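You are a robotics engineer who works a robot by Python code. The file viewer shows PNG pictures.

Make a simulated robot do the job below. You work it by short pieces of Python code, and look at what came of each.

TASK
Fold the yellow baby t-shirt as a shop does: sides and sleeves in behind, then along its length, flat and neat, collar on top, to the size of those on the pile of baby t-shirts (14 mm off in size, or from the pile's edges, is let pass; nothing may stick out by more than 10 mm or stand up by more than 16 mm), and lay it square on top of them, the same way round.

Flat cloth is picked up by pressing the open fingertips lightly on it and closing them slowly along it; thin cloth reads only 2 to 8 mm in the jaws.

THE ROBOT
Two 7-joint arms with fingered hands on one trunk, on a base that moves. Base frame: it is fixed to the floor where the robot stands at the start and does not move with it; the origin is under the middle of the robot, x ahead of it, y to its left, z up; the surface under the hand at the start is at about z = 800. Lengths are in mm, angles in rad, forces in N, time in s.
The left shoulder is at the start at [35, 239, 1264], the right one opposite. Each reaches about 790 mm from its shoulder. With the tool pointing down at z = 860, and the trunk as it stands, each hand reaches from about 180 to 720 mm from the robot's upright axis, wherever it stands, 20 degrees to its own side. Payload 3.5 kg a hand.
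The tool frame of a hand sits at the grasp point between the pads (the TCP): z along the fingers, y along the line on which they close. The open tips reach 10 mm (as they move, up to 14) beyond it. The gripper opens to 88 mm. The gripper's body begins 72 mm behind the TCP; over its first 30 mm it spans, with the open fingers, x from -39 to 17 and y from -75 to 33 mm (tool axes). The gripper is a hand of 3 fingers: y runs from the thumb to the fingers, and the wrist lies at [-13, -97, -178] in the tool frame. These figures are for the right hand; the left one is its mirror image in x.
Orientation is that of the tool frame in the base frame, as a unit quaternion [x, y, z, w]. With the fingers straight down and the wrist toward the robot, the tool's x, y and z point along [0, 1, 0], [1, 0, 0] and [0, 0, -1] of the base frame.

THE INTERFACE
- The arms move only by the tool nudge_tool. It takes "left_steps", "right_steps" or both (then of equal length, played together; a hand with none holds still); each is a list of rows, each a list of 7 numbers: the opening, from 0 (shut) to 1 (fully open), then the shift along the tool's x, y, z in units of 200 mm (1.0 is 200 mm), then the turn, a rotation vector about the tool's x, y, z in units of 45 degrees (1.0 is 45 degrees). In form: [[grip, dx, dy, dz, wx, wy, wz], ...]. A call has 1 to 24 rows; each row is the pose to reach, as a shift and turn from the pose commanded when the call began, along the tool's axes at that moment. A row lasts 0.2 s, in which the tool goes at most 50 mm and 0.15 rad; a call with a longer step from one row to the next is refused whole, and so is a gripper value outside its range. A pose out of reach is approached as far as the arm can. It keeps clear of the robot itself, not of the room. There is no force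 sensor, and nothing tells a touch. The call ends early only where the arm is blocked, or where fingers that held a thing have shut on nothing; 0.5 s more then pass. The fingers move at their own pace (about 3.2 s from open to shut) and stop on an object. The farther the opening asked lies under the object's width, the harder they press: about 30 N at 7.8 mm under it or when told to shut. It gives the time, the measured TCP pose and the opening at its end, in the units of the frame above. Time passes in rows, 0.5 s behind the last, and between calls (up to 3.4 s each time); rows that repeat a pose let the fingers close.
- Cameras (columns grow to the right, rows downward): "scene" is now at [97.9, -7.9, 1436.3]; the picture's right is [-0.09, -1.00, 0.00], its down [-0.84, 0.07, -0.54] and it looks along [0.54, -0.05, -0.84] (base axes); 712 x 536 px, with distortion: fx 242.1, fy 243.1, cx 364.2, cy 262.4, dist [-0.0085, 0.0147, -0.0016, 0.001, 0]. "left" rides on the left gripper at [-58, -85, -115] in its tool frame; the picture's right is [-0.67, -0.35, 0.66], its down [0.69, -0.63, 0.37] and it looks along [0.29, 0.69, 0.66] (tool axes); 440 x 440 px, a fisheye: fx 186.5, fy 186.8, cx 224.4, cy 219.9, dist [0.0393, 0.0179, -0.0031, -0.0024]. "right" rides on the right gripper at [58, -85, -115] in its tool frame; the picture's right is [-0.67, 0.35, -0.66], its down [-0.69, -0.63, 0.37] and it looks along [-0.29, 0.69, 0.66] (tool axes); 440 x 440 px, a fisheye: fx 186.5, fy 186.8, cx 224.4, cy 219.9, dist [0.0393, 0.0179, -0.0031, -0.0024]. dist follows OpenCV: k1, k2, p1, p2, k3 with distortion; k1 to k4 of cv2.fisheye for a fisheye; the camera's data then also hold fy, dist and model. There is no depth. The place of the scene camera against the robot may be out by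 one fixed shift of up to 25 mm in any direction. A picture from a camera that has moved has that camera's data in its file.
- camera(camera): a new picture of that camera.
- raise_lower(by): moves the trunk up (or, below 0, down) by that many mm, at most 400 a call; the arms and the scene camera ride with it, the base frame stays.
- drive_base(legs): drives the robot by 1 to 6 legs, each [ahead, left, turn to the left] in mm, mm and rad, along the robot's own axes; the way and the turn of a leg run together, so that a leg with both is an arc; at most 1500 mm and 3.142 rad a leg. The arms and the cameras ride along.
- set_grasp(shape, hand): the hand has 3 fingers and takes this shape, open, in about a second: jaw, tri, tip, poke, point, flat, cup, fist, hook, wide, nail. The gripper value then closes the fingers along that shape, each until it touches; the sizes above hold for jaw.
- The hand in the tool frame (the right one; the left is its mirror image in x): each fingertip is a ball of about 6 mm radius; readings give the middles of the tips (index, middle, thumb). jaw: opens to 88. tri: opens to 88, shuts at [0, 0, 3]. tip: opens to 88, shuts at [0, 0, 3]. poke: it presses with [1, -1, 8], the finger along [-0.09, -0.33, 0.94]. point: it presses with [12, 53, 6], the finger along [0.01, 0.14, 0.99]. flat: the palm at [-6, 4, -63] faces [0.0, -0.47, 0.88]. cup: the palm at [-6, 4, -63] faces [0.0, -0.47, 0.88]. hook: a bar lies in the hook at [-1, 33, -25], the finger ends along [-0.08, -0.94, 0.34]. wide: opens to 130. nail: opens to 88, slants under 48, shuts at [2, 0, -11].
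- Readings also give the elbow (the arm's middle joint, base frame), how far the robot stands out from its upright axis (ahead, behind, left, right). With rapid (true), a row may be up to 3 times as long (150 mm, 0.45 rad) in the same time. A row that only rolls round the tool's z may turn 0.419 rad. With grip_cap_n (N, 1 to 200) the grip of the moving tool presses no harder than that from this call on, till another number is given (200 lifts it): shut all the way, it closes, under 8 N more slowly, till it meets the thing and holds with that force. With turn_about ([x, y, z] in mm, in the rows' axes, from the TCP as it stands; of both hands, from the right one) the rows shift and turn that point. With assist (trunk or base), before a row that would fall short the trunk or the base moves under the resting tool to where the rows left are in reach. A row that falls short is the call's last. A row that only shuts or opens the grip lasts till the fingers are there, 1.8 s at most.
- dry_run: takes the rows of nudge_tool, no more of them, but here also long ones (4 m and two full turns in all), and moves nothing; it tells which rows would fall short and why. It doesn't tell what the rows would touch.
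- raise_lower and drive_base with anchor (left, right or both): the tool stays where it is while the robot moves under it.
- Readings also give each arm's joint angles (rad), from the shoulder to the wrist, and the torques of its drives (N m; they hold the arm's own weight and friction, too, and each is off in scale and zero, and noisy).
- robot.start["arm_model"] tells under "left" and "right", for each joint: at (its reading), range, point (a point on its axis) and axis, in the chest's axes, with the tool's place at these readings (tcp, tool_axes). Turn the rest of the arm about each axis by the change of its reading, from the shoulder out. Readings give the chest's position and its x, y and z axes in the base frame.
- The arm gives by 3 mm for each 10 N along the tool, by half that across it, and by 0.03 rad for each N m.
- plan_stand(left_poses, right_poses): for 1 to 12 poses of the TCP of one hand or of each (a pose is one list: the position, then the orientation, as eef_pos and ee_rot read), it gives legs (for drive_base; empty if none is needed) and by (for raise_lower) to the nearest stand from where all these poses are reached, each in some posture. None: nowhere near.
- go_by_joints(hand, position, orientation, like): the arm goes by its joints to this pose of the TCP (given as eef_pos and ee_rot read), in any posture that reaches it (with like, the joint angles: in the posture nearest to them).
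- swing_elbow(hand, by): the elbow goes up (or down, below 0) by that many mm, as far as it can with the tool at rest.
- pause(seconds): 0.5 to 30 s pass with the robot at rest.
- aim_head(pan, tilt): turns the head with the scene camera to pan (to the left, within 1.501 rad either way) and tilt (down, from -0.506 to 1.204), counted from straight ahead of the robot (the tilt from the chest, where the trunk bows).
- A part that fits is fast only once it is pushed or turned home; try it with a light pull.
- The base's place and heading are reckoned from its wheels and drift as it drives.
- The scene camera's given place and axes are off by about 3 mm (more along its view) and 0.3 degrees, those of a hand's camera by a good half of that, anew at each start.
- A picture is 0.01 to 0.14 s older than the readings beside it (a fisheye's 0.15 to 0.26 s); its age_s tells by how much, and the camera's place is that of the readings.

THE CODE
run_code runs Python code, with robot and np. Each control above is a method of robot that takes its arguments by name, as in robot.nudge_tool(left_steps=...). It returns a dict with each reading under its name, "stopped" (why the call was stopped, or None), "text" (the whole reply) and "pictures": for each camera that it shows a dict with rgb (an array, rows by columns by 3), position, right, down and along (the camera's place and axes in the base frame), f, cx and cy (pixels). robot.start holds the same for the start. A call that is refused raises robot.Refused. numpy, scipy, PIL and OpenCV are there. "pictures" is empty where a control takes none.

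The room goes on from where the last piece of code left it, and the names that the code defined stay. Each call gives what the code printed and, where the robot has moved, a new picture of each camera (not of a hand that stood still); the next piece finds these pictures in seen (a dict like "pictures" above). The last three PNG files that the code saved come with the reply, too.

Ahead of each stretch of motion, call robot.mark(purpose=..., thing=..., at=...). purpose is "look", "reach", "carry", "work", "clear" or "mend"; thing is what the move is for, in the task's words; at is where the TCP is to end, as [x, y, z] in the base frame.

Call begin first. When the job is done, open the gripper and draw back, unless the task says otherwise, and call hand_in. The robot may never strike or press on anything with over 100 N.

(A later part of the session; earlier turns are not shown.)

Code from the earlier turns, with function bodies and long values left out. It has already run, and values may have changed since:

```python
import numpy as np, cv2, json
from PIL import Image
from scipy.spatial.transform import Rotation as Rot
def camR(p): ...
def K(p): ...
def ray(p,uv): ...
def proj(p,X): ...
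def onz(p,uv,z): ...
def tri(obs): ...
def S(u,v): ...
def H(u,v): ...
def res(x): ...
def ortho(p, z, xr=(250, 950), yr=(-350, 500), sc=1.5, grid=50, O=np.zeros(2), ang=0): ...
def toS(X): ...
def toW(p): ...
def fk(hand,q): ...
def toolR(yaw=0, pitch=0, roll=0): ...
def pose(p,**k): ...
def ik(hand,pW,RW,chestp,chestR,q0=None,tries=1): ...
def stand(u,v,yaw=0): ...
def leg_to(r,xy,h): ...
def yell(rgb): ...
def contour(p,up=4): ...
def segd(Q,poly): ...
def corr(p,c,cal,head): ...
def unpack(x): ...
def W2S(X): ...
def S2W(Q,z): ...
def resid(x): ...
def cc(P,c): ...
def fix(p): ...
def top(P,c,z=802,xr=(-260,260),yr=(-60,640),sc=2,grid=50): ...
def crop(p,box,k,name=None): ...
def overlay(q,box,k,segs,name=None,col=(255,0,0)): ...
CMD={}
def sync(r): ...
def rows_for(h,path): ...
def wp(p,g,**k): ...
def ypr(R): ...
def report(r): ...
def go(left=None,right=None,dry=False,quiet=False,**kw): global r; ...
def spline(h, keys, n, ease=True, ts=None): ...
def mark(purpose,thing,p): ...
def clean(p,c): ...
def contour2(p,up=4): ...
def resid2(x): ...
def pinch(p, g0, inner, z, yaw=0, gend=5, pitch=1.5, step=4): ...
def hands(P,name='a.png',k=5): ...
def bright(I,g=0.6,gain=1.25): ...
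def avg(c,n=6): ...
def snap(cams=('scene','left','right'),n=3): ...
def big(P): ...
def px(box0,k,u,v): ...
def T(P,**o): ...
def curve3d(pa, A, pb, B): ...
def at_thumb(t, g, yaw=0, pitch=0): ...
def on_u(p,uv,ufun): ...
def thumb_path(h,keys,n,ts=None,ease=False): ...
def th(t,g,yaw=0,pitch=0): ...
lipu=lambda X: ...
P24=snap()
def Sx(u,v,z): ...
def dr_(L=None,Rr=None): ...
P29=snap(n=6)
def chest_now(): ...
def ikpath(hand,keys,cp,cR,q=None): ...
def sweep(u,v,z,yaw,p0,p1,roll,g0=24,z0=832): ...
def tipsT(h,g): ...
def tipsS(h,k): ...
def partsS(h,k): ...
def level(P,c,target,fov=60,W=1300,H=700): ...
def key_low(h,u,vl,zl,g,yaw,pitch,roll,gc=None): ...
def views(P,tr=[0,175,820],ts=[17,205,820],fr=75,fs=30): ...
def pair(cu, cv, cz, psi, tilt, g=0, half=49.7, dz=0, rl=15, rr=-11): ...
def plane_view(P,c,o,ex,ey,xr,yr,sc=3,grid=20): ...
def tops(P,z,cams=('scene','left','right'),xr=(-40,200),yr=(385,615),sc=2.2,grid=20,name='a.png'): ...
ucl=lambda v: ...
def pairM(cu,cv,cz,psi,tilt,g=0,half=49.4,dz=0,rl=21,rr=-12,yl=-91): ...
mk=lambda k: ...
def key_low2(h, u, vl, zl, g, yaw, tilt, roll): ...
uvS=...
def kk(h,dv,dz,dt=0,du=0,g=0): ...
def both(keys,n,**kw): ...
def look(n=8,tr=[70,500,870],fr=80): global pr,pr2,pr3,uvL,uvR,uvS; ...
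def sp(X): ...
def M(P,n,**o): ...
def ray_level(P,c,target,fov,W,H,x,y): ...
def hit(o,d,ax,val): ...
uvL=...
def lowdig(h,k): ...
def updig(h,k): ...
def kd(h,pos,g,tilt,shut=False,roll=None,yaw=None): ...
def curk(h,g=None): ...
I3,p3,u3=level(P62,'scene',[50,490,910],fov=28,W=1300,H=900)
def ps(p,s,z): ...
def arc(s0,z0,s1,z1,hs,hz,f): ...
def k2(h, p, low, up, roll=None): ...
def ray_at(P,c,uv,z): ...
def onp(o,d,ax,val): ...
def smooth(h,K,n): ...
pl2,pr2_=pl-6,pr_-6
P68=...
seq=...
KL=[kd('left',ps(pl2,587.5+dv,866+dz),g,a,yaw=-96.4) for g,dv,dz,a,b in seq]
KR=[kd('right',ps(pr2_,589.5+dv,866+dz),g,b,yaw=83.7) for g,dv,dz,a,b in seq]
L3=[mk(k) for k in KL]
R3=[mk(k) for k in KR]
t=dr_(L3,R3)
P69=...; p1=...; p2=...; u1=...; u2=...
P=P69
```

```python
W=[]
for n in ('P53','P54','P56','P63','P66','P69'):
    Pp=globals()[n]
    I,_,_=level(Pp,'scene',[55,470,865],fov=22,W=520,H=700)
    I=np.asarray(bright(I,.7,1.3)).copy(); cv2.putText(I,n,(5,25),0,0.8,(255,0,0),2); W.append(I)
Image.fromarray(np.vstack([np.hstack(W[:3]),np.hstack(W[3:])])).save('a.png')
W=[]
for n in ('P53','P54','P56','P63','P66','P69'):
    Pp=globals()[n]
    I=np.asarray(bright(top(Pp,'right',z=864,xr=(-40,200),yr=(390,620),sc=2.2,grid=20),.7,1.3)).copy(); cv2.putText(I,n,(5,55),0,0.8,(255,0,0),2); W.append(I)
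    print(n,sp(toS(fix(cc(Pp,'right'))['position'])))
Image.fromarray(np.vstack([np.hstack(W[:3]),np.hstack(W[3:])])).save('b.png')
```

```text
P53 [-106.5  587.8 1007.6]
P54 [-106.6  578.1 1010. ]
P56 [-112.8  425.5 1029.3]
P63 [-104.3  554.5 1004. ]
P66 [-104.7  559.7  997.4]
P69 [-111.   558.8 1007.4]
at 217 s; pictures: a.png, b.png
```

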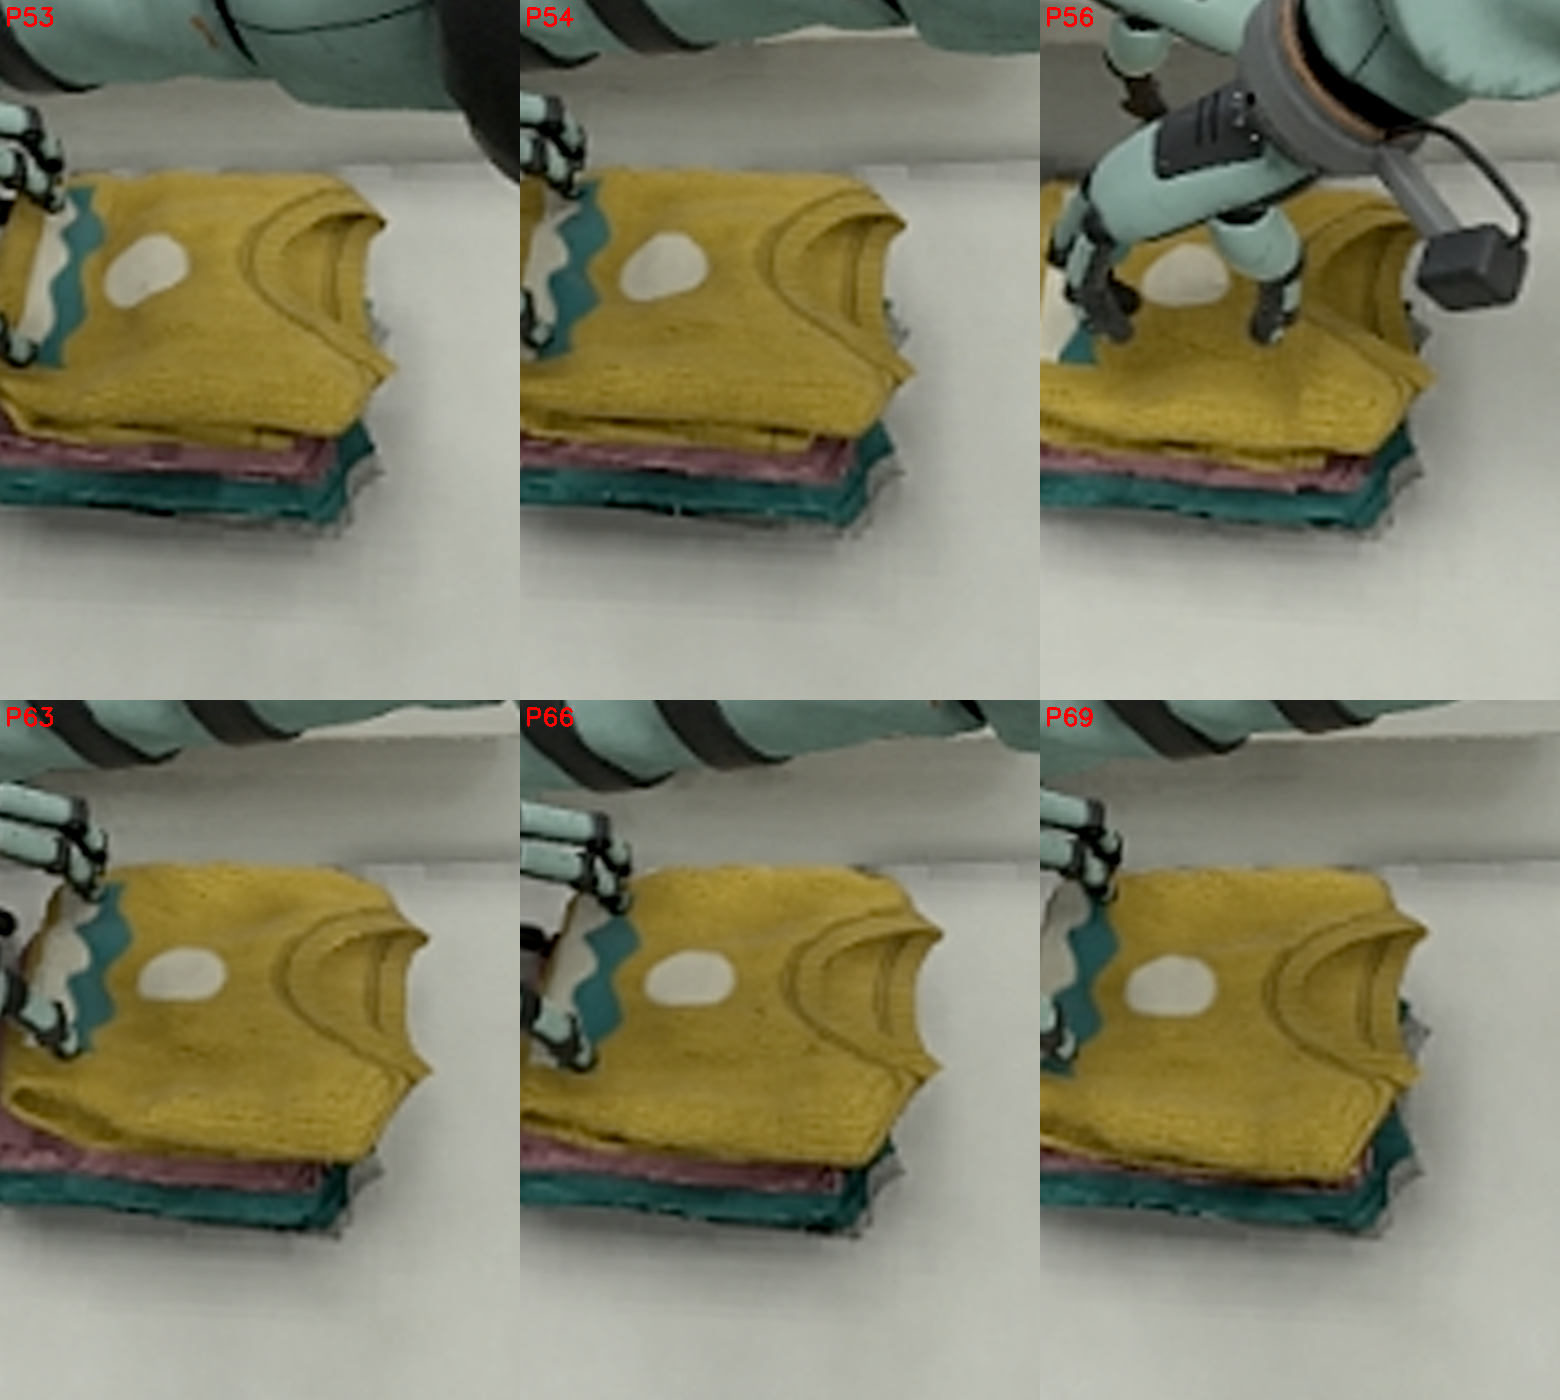

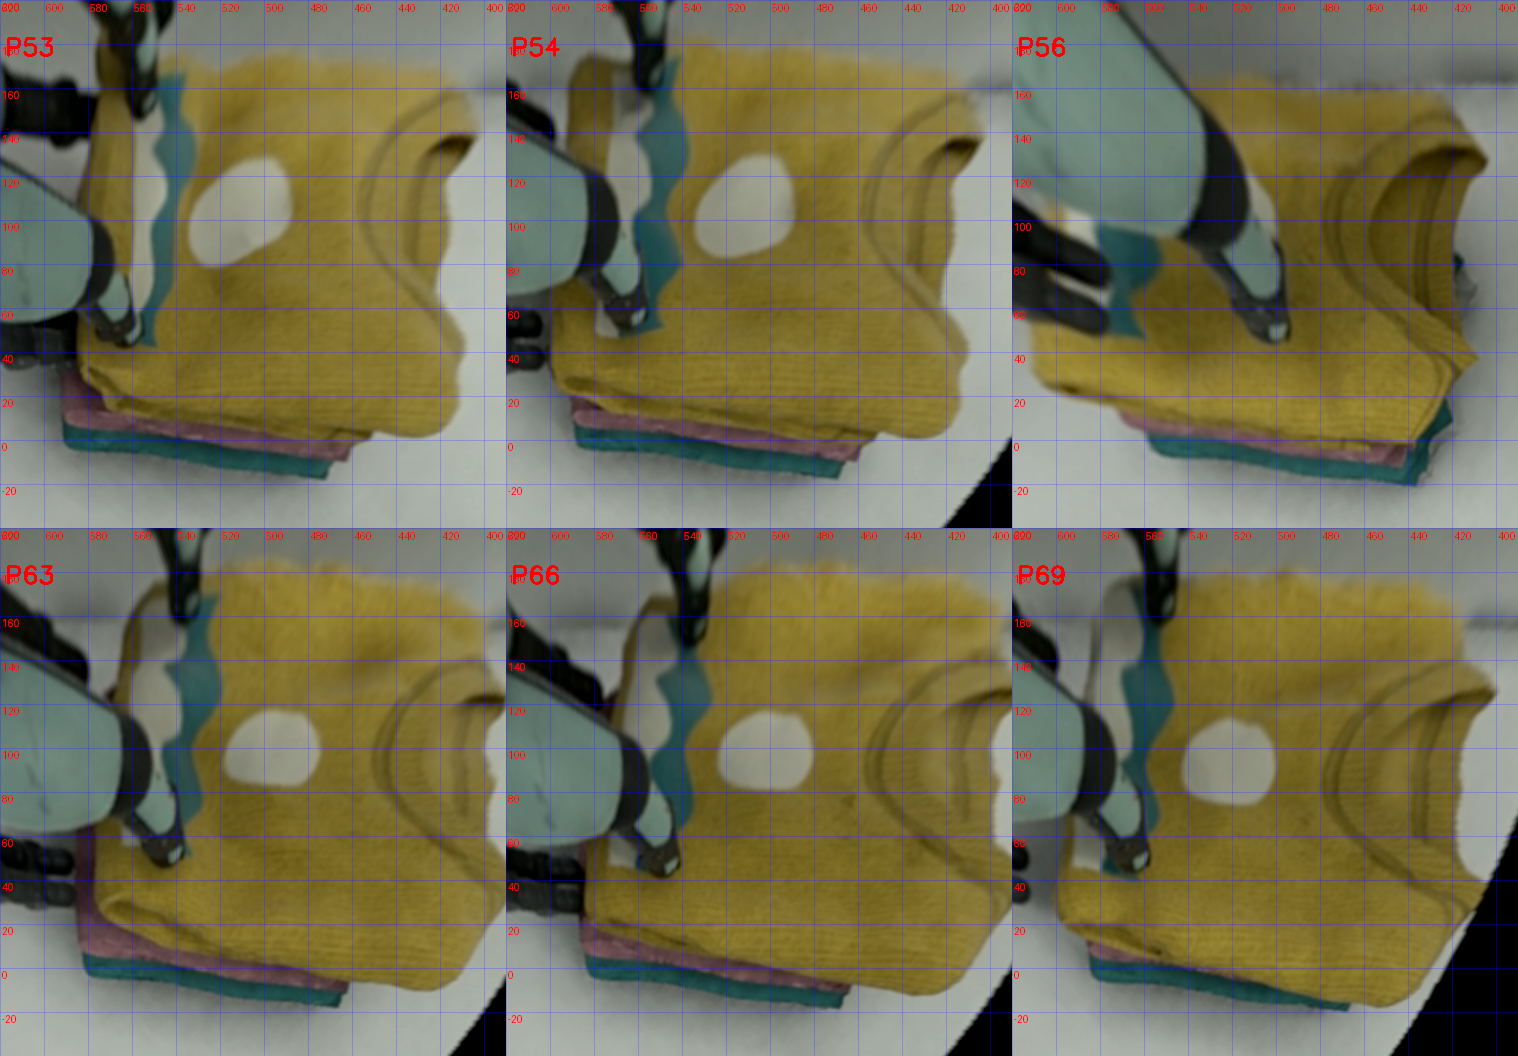

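```python
names=sorted([n for n in globals() if n.startswith('P') and n[1:].isdigit()],key=lambda n:int(n[1:]))
print(names)
W=[]
sel=[n for n in names if 24<=int(n[1:])<=47]
for n in sel:
    Pp=globals()[n]
    try:
        I=np.asarray(bright(top(Pp,'scene',z=812,xr=(-200,200),yr=(-250,300),sc=0.56,grid=100),.7,1.3)).copy()
    except Exception as e:
        print(n,e); continue
    cv2.putText(I,n,(5,45),0,0.7,(255,0,0),2); W.append(I)
while len(W)%5: W.append(np.zeros_like(W[0]))
Image.fromarray(np.vstack([np.hstack(W[i:i+5]) for i in range(0,len(W),5)])).save('a.png')
```

```text
['P0', 'P1', 'P2', 'P3', 'P4', 'P5', 'P6', 'P7', 'P8', 'P9', 'P10', 'P11', 'P12', 'P13', 'P14', 'P15', 'P16', 'P17', 'P18', 'P19', 'P20', 'P21', 'P22', 'P23', 'P24', 'P25', 'P26', 'P27', 'P28', 'P29', 'P30', 'P31', 'P32', 'P33', 'P34', 'P35', 'P36', 'P37', 'P38', 'P39', 'P40', 'P41', 'P42', 'P43', 'P44', 'P45', 'P46', 'P47', 'P48', 'P49', 'P50', 'P51', 'P52', 'P53', 'P54', 'P55', 'P56', 'P57', 'P58', 'P59', 'P60', 'P61', 'P62', 'P63', 'P64', 'P65', 'P66', 'P67', 'P68', 'P69']
at 217 s; pictures: a.png
```

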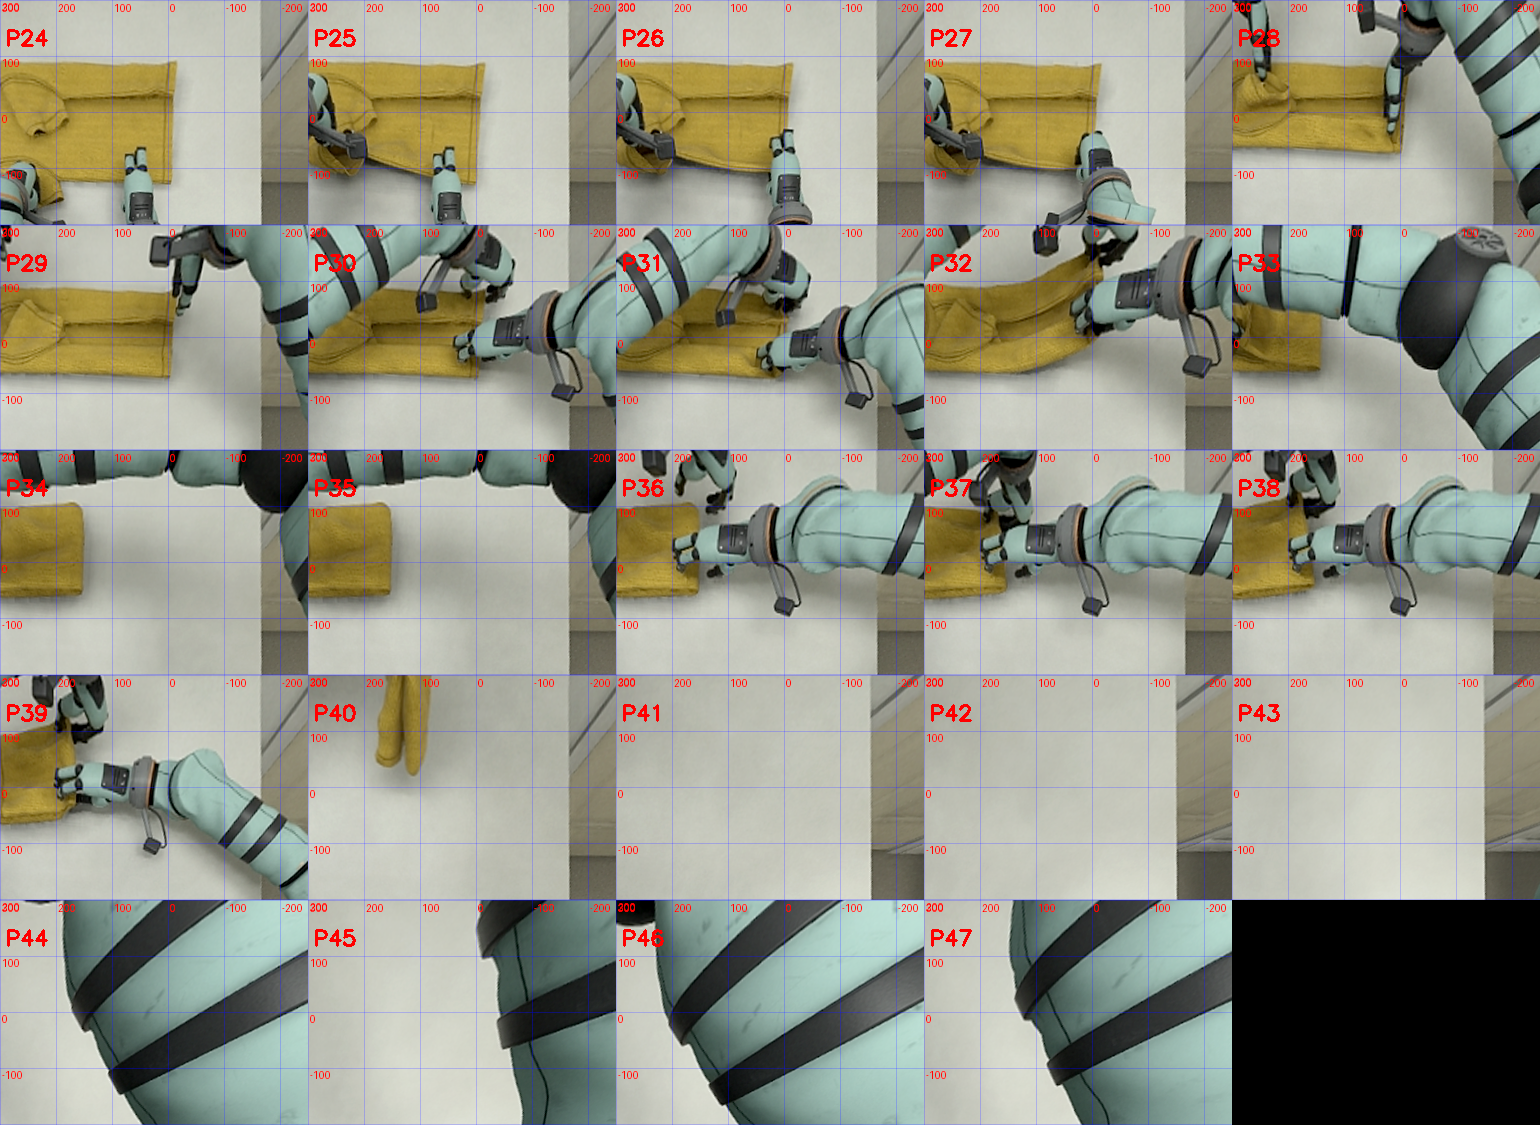

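```python
I=np.asarray(bright(top(P29,'scene',z=812,xr=(-100,120),yr=(-20,360),sc=3.6,grid=20),.7,1.3)); Image.fromarray(I).save('a.png')
I=np.asarray(bright(top(P24,'scene',z=808,xr=(-180,120),yr=(-20,360),sc=3,grid=20),.7,1.3)); Image.fromarray(I).save('b.png')
W=[]
for n in ('P58','P59'):
    I,_,_=level(globals()[n],'left',[70,420,900],fov=70,W=700,H=700); W.append(np.asarray(bright(I,.6,1.5)))
Image.fromarray(np.hstack(W)).save('c.png')
```

```text
at 217 s; pictures: a.png, b.png, c.png
```

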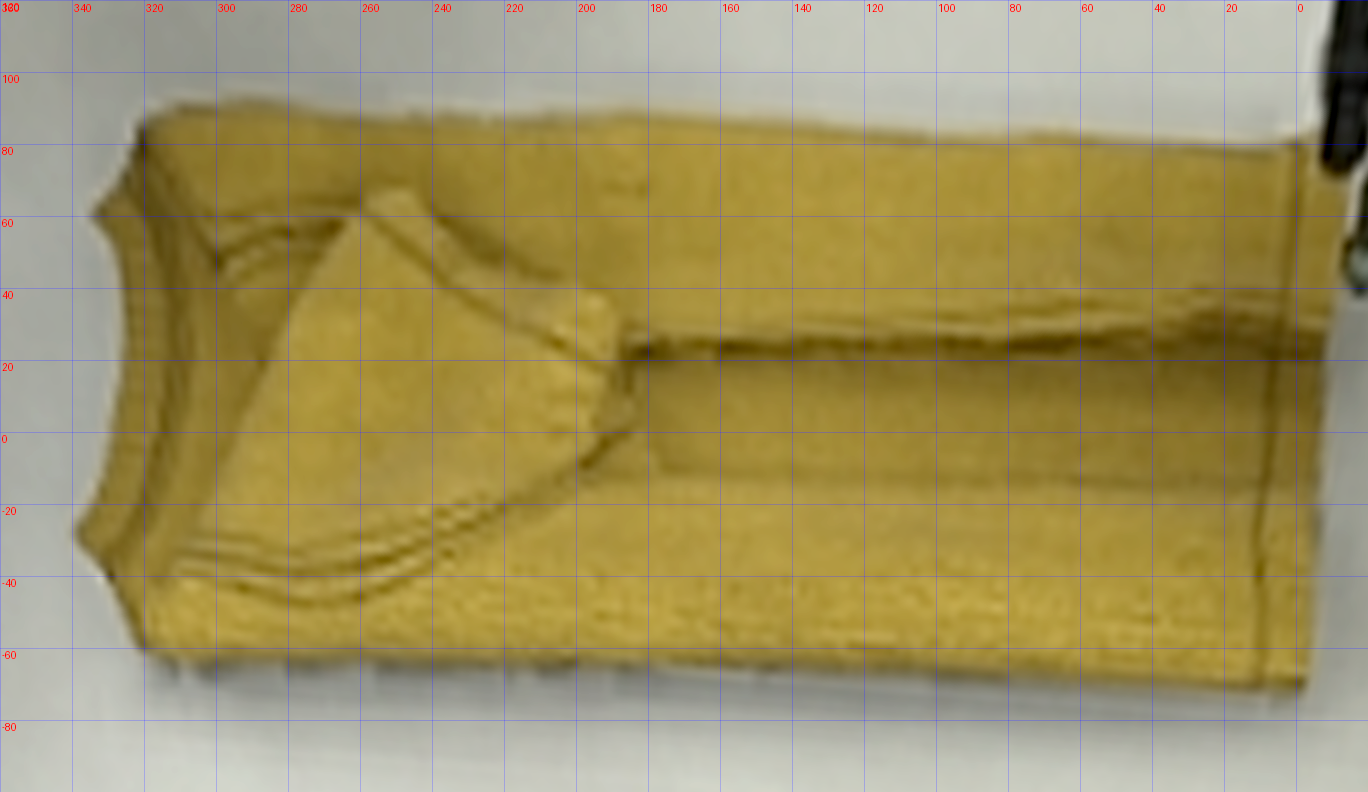

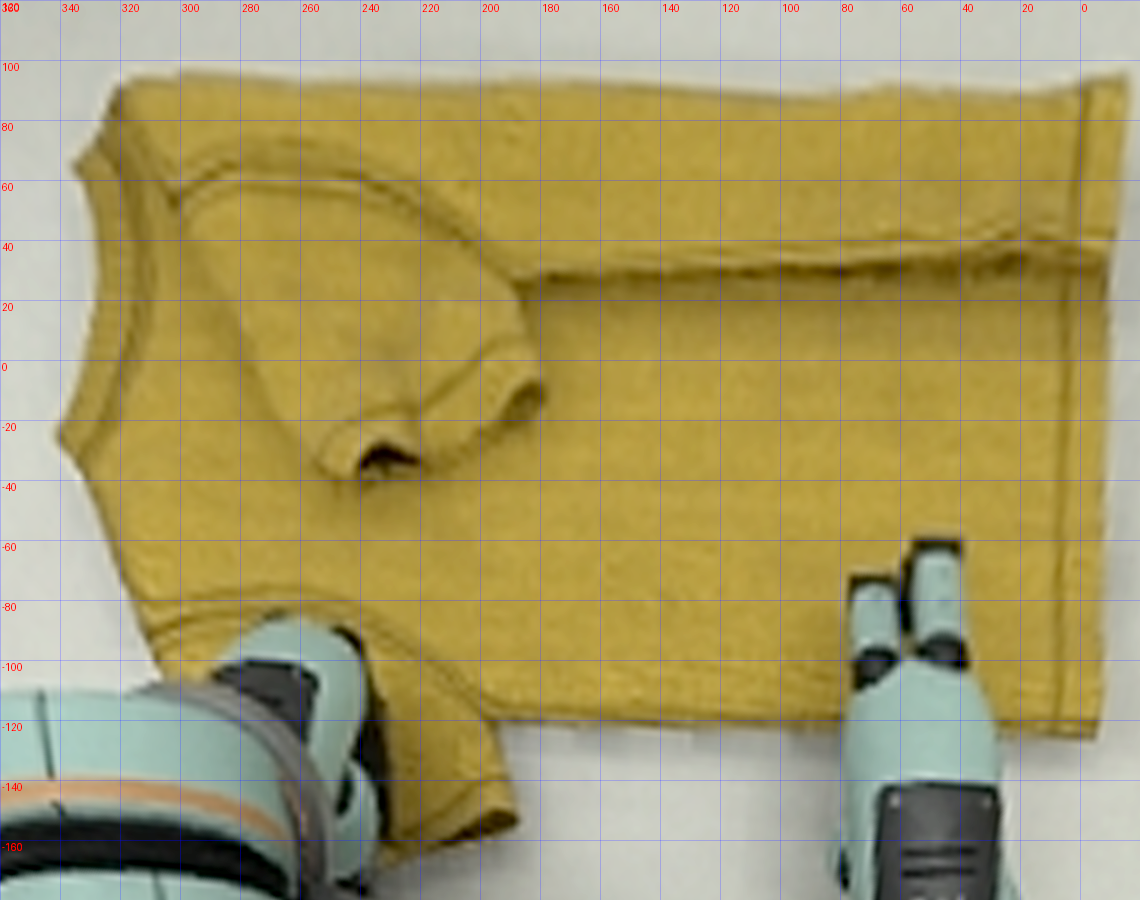

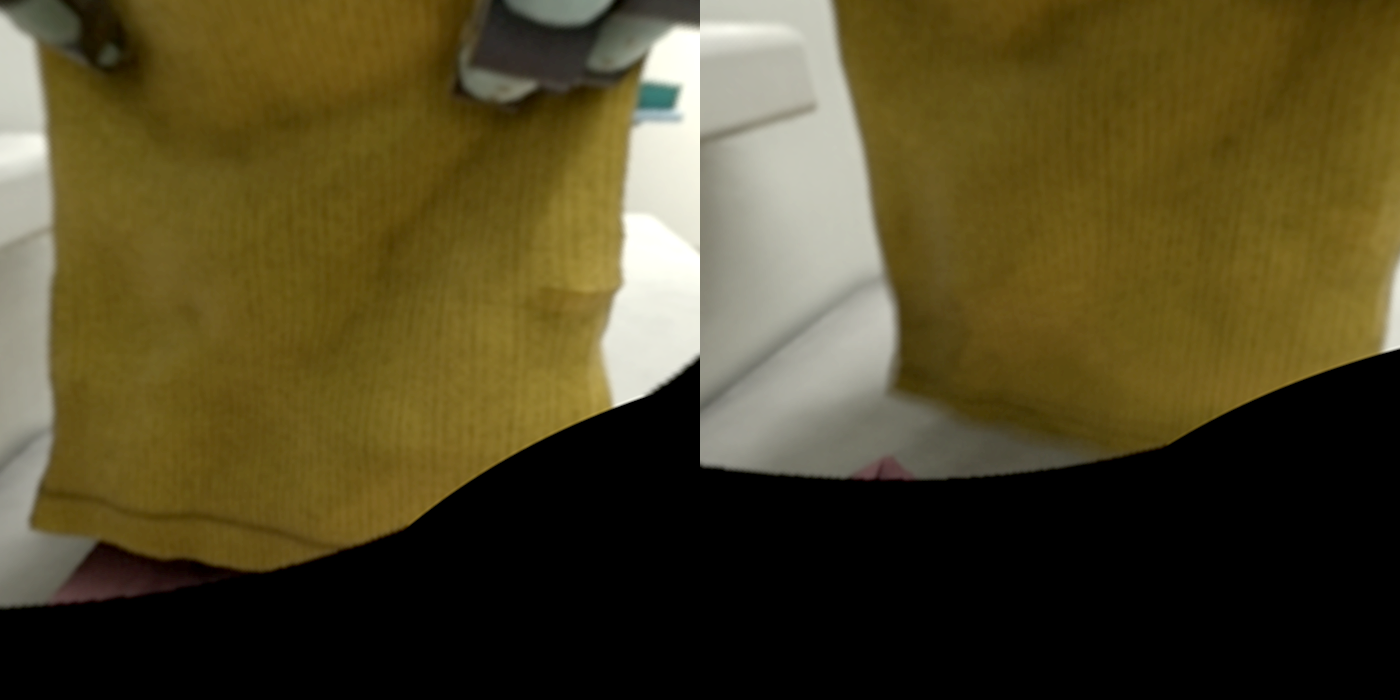

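```python
def k3(h,th,fi,roll=0):
    # th, fi: (p,s,z) of the thumb ball and of the middle between the two finger balls
    T_,F_=ps(*th),ps(*fi); d=F_-T_; D=np.linalg.norm(d)
    k=np.array([0,0,0,D-12.5,np.degrees(np.arctan2(d[1],d[0])),np.degrees(np.arcsin(d[2]/D)),roll])
    for _ in range(6):
        t=tipsS(h,k); e=t[:2].mean(0)-t[2]; E=np.linalg.norm(e)
        k[3]+=D-E; k[4]+=np.degrees(np.arctan2(d[1],d[0])-np.arctan2(e[1],e[0])); k[5]+=np.degrees(np.arcsin(d[2]/D)-np.arcsin(e[2]/E))
    k[:3]=T_-tipsS(h,k)[2]
    return tuple(k)
kR0=k3('right',(-75,467,863),(19,498,892)); print(np.round(kR0,1),tipsS('right',kR0).round(),partsS('right',kR0))
kR1=k3('right',(-41,477,865),(24,499,892)); print(np.round(kR1,1),partsS('right',kR1))
kR2=k3('right',(-41,477,865),(26,500,862)); print(np.round(kR2,1),partsS('right',kR2))
kL0=(176,455,866,16,-96,8,21); print([sp(x) for x in tipsS('left',kL0)],partsS('left',kL0))
kL1=(143,458,868,16,-96,8,21); print([sp(x) for x in tipsS('left',kL1)],partsS('left',kL1))
KLa=[(136,578,905,40,-96,24,21),(142,520,922,28,-96,15,21),(156,470,912,18,-96,9,21),(170,457,891,16,-96,8,21),(176,455,876,16,-96,8,21),kL0]
c=np.array(kR0)
KRa=[(36,590,905,50,80,-20,-12),(30,545,932,66,55,-5,-7),(c[0]-2,c[1]+12,925,80,25,11,-2),(c[0]-2,c[1],c[2]+26,c[3],c[4],c[5],0),(c[0]-1,c[1],c[2]+10,c[3],c[4],c[5],0),kR0]
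ts=np.array([0,.13,.38,.64,.8,.91,1])
L4=spline('left',KLa,20,ts=ts); R4=spline('right',KRa,20,ts=ts)
print(dr_(L4,R4))
print(dr_(L4+[mk(kL1)]*2,R4+[mk(kR1),mk(kR2)]))
```

```text
[ 23.8 483.6 880.7  90.4  13.2  17.1   0. ] [[ 71. 500. 892.]
 [ 74. 486. 892.]
 [-24. 472. 863.]] {'cam': array([-101.,  514.,  966.]), 'c1': array([-70., 479., 928.]), 'c2': array([-58., 424., 928.]), 'c3': array([ 30., 503., 959.]), 'wrist': array([-114.,  438., 1022.])}
[ 43.4 486.9 881.7  61.   14.2  22.5   0. ] {'cam': array([-90., 513., 955.]), 'c1': array([-55., 480., 919.]), 'c2': array([-41., 425., 919.]), 'c3': array([ 42., 504., 961.]), 'wrist': array([-106.,  436., 1009.])}
[ 45.8 487.6 866.6  58.2  14.4  -1.4   0. ] {'cam': array([-48., 523., 984.]), 'c1': array([-29., 486., 940.]), 'c2': array([-16., 432., 940.]), 'c3': array([ 75., 513., 938.]), 'wrist': array([ -41.,  452., 1047.])}
[array([122.7, 457. , 862.2]), array([135.5, 457.8, 868. ]), array([126.7, 485.9, 861.6])] {'cam': array([ 91., 561., 940.]), 'c1': array([143., 542., 916.]), 'c2': array([195., 539., 936.]), 'c3': array([132., 435., 931.]), 'wrist': array([ 137.,  580., 1022.])}
[array([ 89.6, 456.4, 864.2]), array([102.4, 457.2, 870. ]), array([ 93.5, 485.3, 863.6])] {'cam': array([ 58., 564., 942.]), 'c1': array([110., 545., 918.]), 'c2': array([162., 542., 938.]), 'c3': array([ 99., 438., 933.]), 'wrist': array([ 104.,  583., 1024.])}
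every row is in reach
every row is in reach
at 217 s; pictures: scene
```

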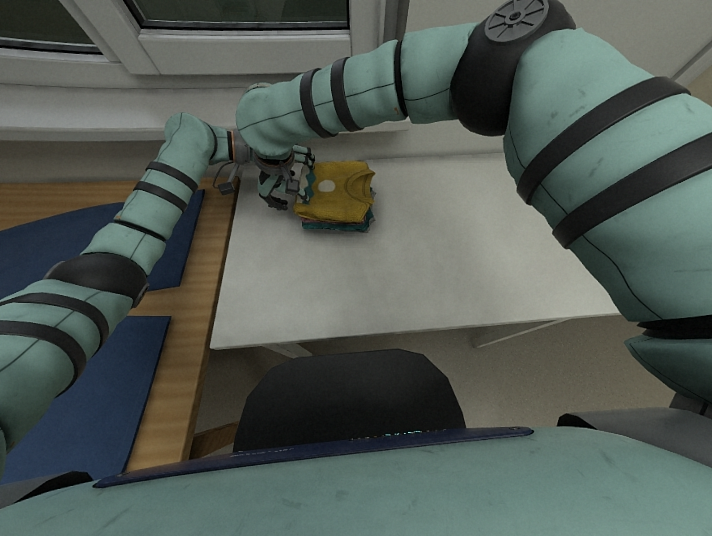

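```python
kR0=k3('right',(-75,467,863),(15,497,892)); print(np.round(kR0,1))
kL0=(175,456,866,16,-96,8,28); print([sp(x) for x in tipsS('left',kL0)],partsS('left',kL0))
KLa=[(136,578,905,40,-96,24,22),(142,520,922,28,-96,15,24),(155,470,912,18,-96,9,27),(169,458,891,16,-96,8,28),(175,456,876,16,-96,8,28),kL0]
c=np.array(kR0)
KRa=[(36,590,905,50,80,-20,-12),(30,545,932,66,55,-5,-7),(c[0]-2,c[1]+12,925,80,25,11,-2),(c[0]-2,c[1],c[2]+26,c[3],c[4],c[5],0),(c[0]-1,c[1],c[2]+10,c[3],c[4],c[5],0),kR0]
L4=spline('left',KLa,20,ts=ts); R4=spline('right',KRa,20,ts=ts)
print([partsS('left',k)['c2'].tolist() for k in KLa])
try:
    rows=rows_for('right',R4); d=np.diff(np.vstack([[0]*7,rows]),axis=0); print((np.linalg.norm(d[:,4:],axis=1)*np.pi/4).round(2))
except Exception as e: print(e)
t=dr_(L4,R4); print(t)
if t.startswith('every row'):
    mark('reach','yellow baby t-shirt (side folds at the shoulders)',kR0[:3])
    go(L4,R4,grip_cap_n=12)
    P70=look()
    I2,p2,u2=level(P70,'right',[55,490,865],fov=90,W=1300,H=800); Image.fromarray(np.asarray(bright(I2,.55,1.6))).save('b.png')
    I1,p1,u1=level(P70,'scene',[60,500,860],fov=28,W=1300,H=900); Image.fromarray(np.asarray(bright(I1,.55,1.6))).save('c.png')
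    I3,p3,u3=level(P70,'left',[100,470,865],fov=110,W=1300,H=800); Image.fromarray(np.asarray(bright(I3,.55,1.6))).save('d.png')
```

```text
[ 21.7 483.3 880.7  86.5  13.4  17.8   0. ]
[array([122.3, 457.8, 861.9]), array([134.3, 458.9, 869.1]), array([125.9, 486.8, 861.7])] {'cam': array([ 80., 561., 928.]), 'c1': array([135., 543., 911.]), 'c2': array([185., 541., 937.]), 'c3': array([124., 436., 926.]), 'wrist': array([ 116.,  582., 1014.])}
[[156.0, 678.0, 949.0], [158.0, 612.0, 981.0], [166.0, 556.0, 981.0], [179.0, 543.0, 962.0], [185.0, 541.0, 947.0], [185.0, 541.0, 937.0]]
[0.  0.  0.  0.1 0.1 0.1 0.1 0.1 0.1 0.2 0.2 0.1 0.1 0.1 0.  0.  0.  0.  0.  0. ]
every row is in reach
Traceback (most recent call last):
  File "code152", line 14, in <module>
    go(L4,R4,grip_cap_n=12)
    ~~^^^^^^^^^^^^^^^^^^^^^
  File "code14", line 30, in go
    r=robot.nudge_tool(**a,**kw)
Refused: row 8 steps farther than a row can; nothing moved
at 217 s; pictures: scene
```

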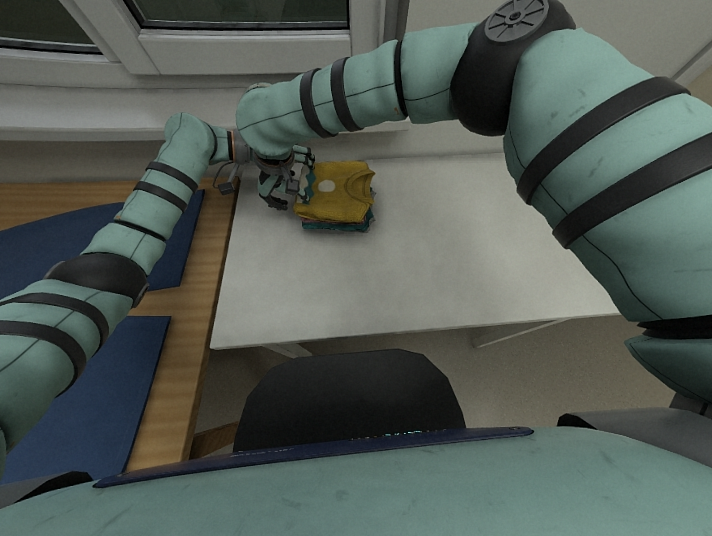

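```python
ts=np.array([0,.12,.38,.67,.83,.92,1])
L4=spline('left',KLa,22,ts=ts,ease=False); R4=spline('right',KRa,22,ts=ts,ease=False)
def maxturn(h,W):
    Rs=[CMD[h][1]]+[w[1] for w in W]; return max(Rot.from_matrix(a.T@b).magnitude() for a,b in zip(Rs,Rs[1:]))
print(maxturn('right',R4),maxturn('left',L4))
t=dr_(L4,R4); print(t)
def look2():
    global u1,u2,u3,p1,p2,p3
    P=snap(n=8)
    I2,p2,u2=level(P,'right',[55,490,865],fov=90,W=1300,H=800); Image.fromarray(np.asarray(bright(I2,.55,1.6))).save('b.png')
    I1,p1,u1=level(P,'scene',[60,500,860],fov=28,W=1300,H=900); Image.fromarray(np.asarray(bright(I1,.55,1.6))).save('c.png')
    I3,p3,u3=level(P,'left',[90,470,865],fov=110,W=1300,H=800); Image.fromarray(np.asarray(bright(I3,.55,1.6))).save('d.png')
    return P
if t.startswith('every row') and maxturn('right',R4)<0.149:
    mark('reach','yellow baby t-shirt (side folds at the shoulders)',kR0[:3])
    go(L4,R4,grip_cap_n=12)
    P70=look2()
```

```text
0.10667989937537242 0.030233446977174762
every row is in reach
["left joints allow a turn about the tool's z of: [0.524, -1.047]", "right joints allow a turn about the tool's z of: [1.396, -3.665]"]
t 222.0 stopped None chest z 1148.8
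left S [174.9 456.8 866.7] cmd [175. 456. 866.] ypr [-96.3   7.7  28. ] open 16.5 q [1.15, 0.26, -0.62, 0.94, 1.6, -1.08, -1.06]
    tips [[170.0, 443.0, 864.1], [181.6, 442.6, 870.8], [177.6, 471.7, 861.5]] tool [[-5.0, 13.8, 2.4], [8.4, 13.8, 1.9], [-0.5, -15.7, 3.3]] tq [14.5, 3.58, 4.91, 4.64, 0.43, 0.35, -0.03]
right S [ 21.6 483.3 880.3] cmd [ 21.7 483.3 880.7] ypr [13.4 18.  -0. ] open 82.2 q [1.63, 0.68, -1.77, 2.05, 0.75, -1.51, 2.37]
    tips [[65.6, 498.9, 891.2], [70.4, 484.4, 891.9], [-24.6, 472.1, 863.3]] tool [[5.0, 47.5, 3.9], [-10.2, 49.0, 3.7], [-0.1, -50.5, 1.5]] tq [12.56, 2.97, 4.43, 0.18, -0.48, -0.27, -0.01]
at 222 s; pictures: scene, right, left, b.png, c.png, d.png
```

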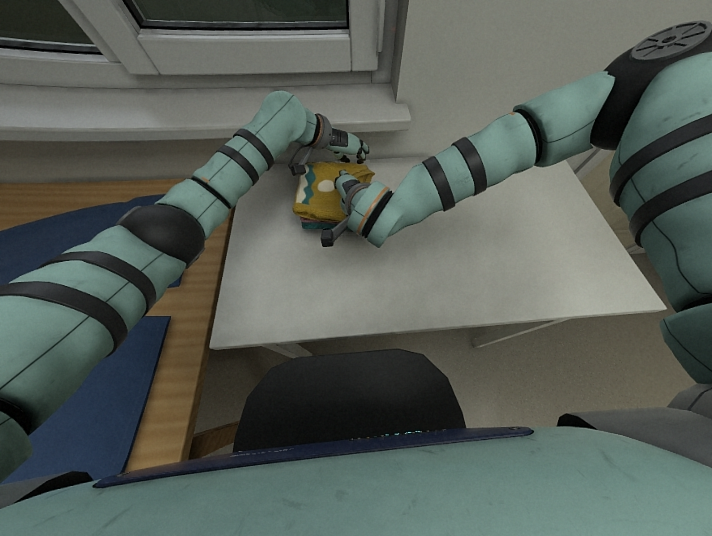

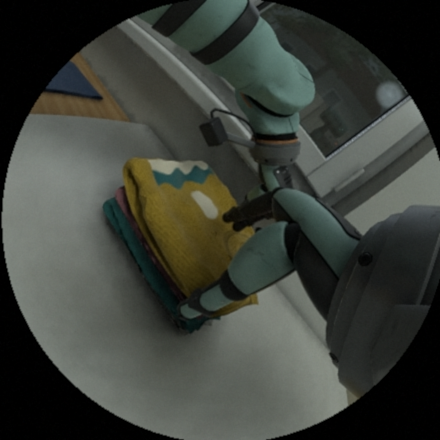

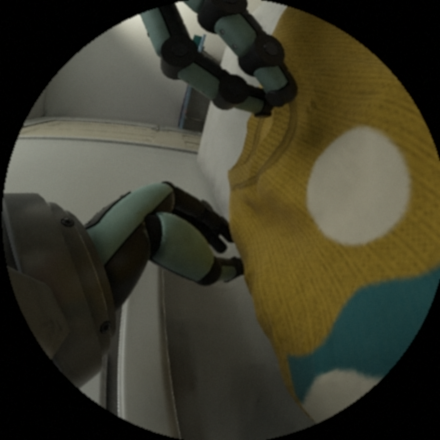

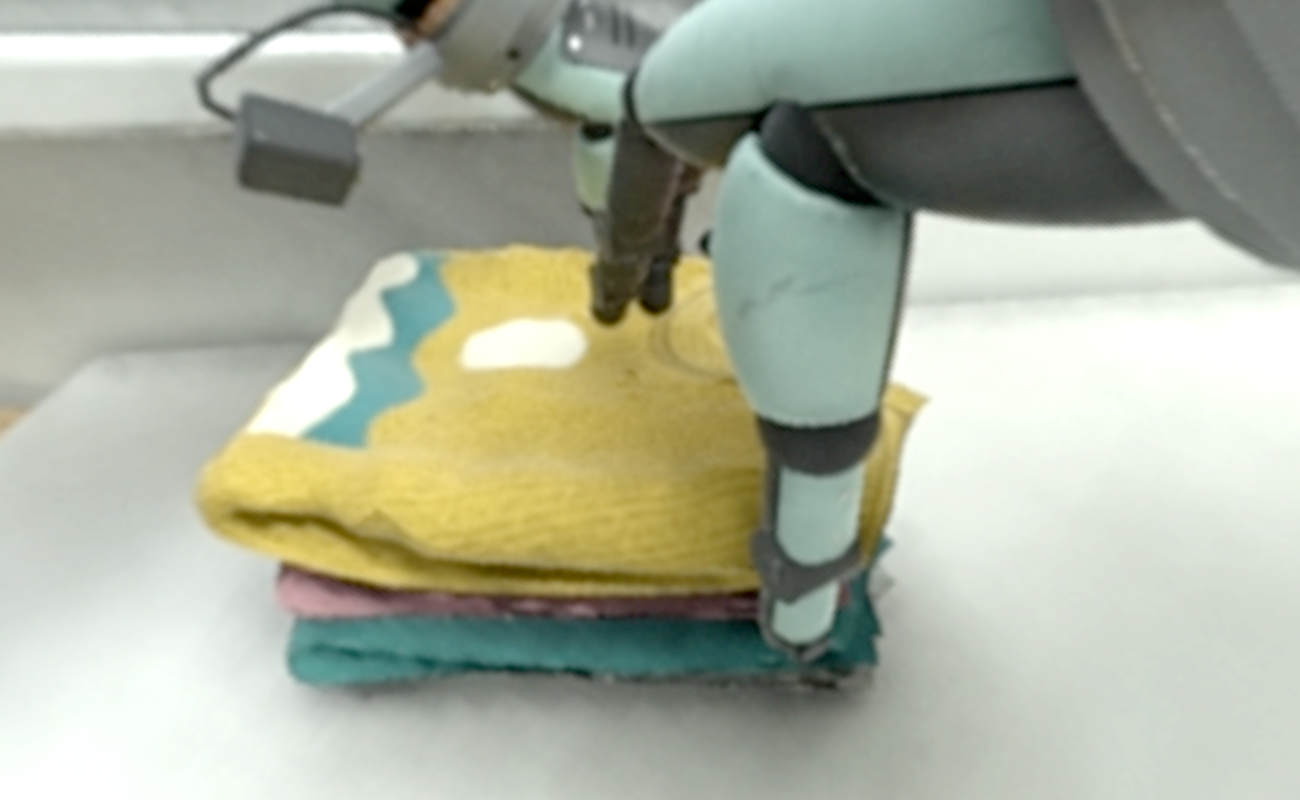

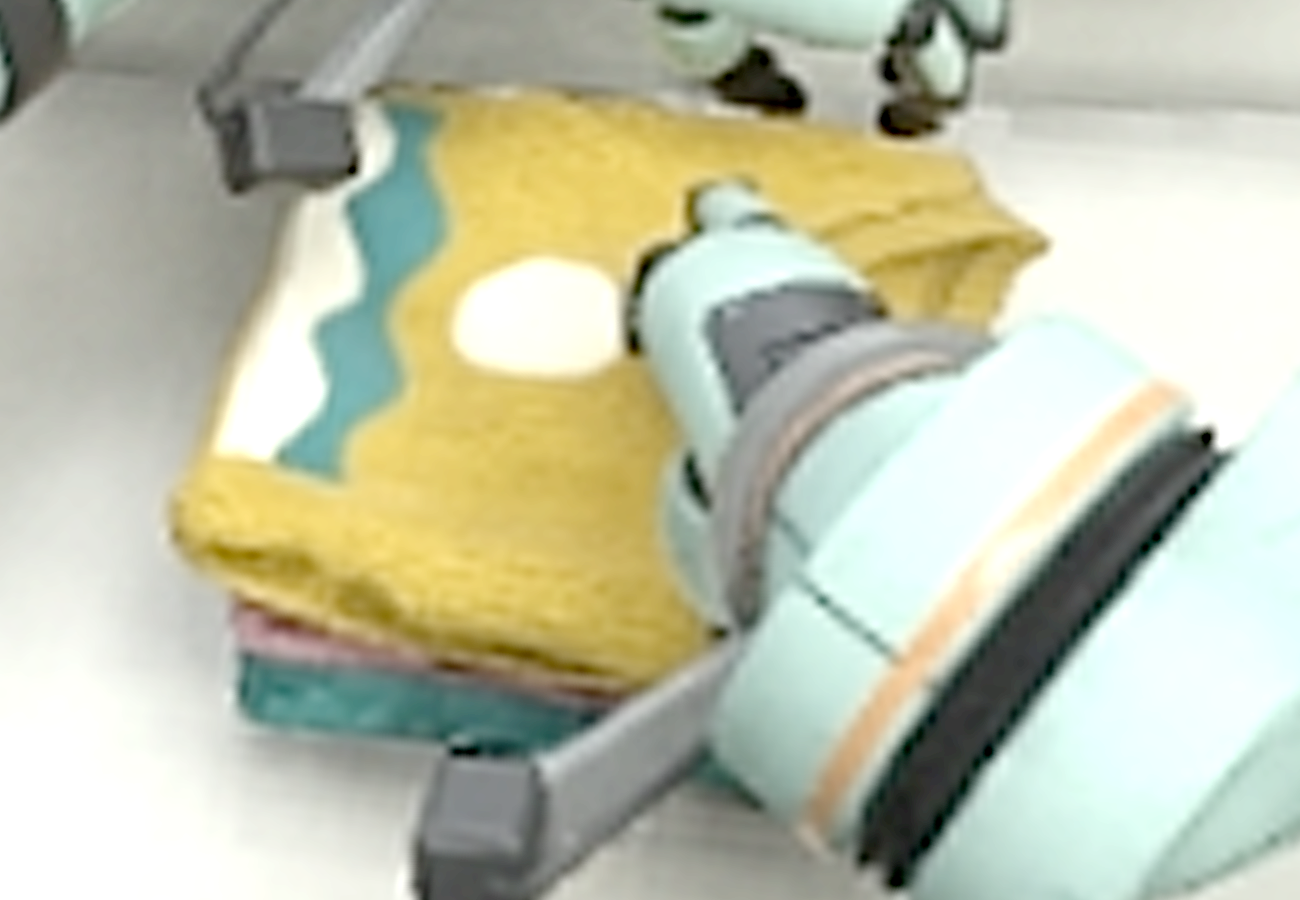

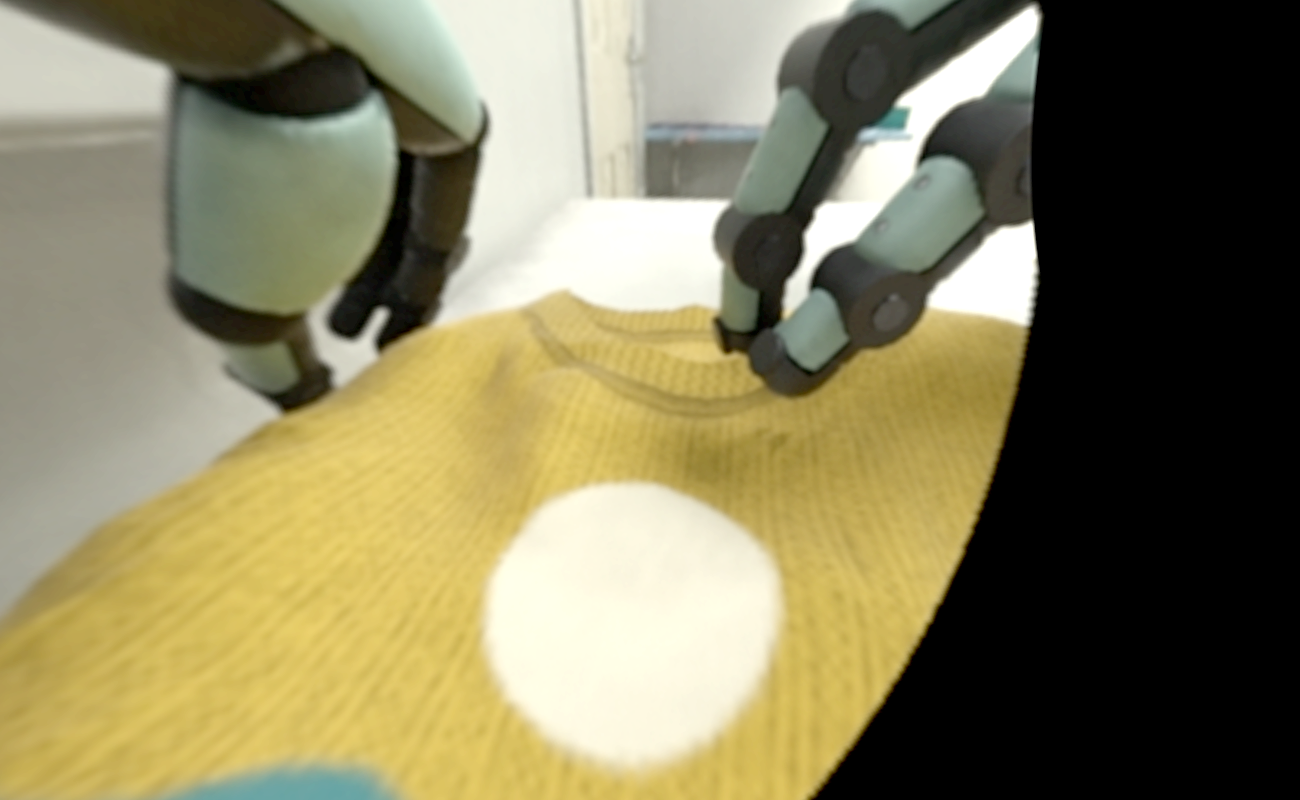

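```python
P=P70
M(P,'far shoulder corner',left=u3[327,432],scene=u1[158,968])
M(P,'far tip',left=u3[291,568],scene=u1[243,1050])
M(P,'band far end',left=u3[312,523],scene=u1[198,975])
M(P,'near tip',right=u2[399,928],scene=uvS[0,0]) if 0 else None
M(P,'circle -v',left=u3[482,640],right=u2[345,587])
M(P,'circle +v',left=u3[772,640],right=u2[357,461],scene=u1[325,451])
M(P,'fold near corner',right=u2[495,197],scene=u1[520,170])
for n,xy in (('near tube low',(740,570)),('hem half low',(740,592)),('pink low',(740,617)),('tube low mid',(560,565)),('hem half low mid',(560,594)),('tube top',(700,470))):
    o,d=ray_level(P,'right',[55,490,865],90,1300,800,*xy); print(n,[onp(o,d,0,s).tolist() for s in (-64,-56,-48,-40)])
I,_,_=level(P,'left',[160,455,865],fov=50,W=1000,H=800); Image.fromarray(np.asarray(bright(I,.55,1.6))).save('a.png')
I,_,_=level(P,'scene',[150,455,865],fov=12,W=1000,H=700); Image.fromarray(np.asarray(bright(I,.55,1.6))).save('b.png')
```

```text
far shoulder corner [165.8 426.2 860.2] pile frame [118.8 441.6 860.2] err 2.9
far tip [123.2 408.8 869.3] pile frame [ 78.3 419.7 869.3] err 1.0
band far end [135.5 426.3 869.4] pile frame [ 88.7 438.4 869.4] err 0.6
circle -v [ 88.9 505.1 868.6] pile frame [ 33.9 511.8 868.6] err 3.6
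circle +v [ 86.2 546.7 868.7] pile frame [ 26.6 552.8 868.7] err 1.8
fold near corner [ 28.5 602.2 865.8] pile frame [-36.7 601.7 865.8] err 0.8
near tube low [[-64.0, 476.8, 863.1], [-56.0, 474.9, 854.6], [-48.0, 473.0, 846.2], [-40.0, 471.1, 837.7]]
hem half low [[-64.0, 476.3, 856.4], [-56.0, 474.4, 847.4], [-48.0, 472.4, 838.4], [-40.0, 470.5, 829.3]]
pink low [[-64.0, 475.7, 848.4], [-56.0, 473.7, 838.7], [-48.0, 471.8, 829.0], [-40.0, 469.8, 819.3]]
tube low mid [[-64.0, 514.4, 866.2], [-56.0, 515.6, 858.0], [-48.0, 516.8, 849.7], [-40.0, 518.0, 841.5]]
hem half low mid [[-64.0, 515.0, 857.6], [-56.0, 516.2, 848.7], [-48.0, 517.5, 839.7], [-40.0, 518.8, 830.8]]
tube top [[-64.0, 486.4, 890.0], [-56.0, 485.2, 883.7], [-48.0, 484.1, 877.5], [-40.0, 483.0, 871.2]]
at 222 s; pictures: a.png, b.png
```

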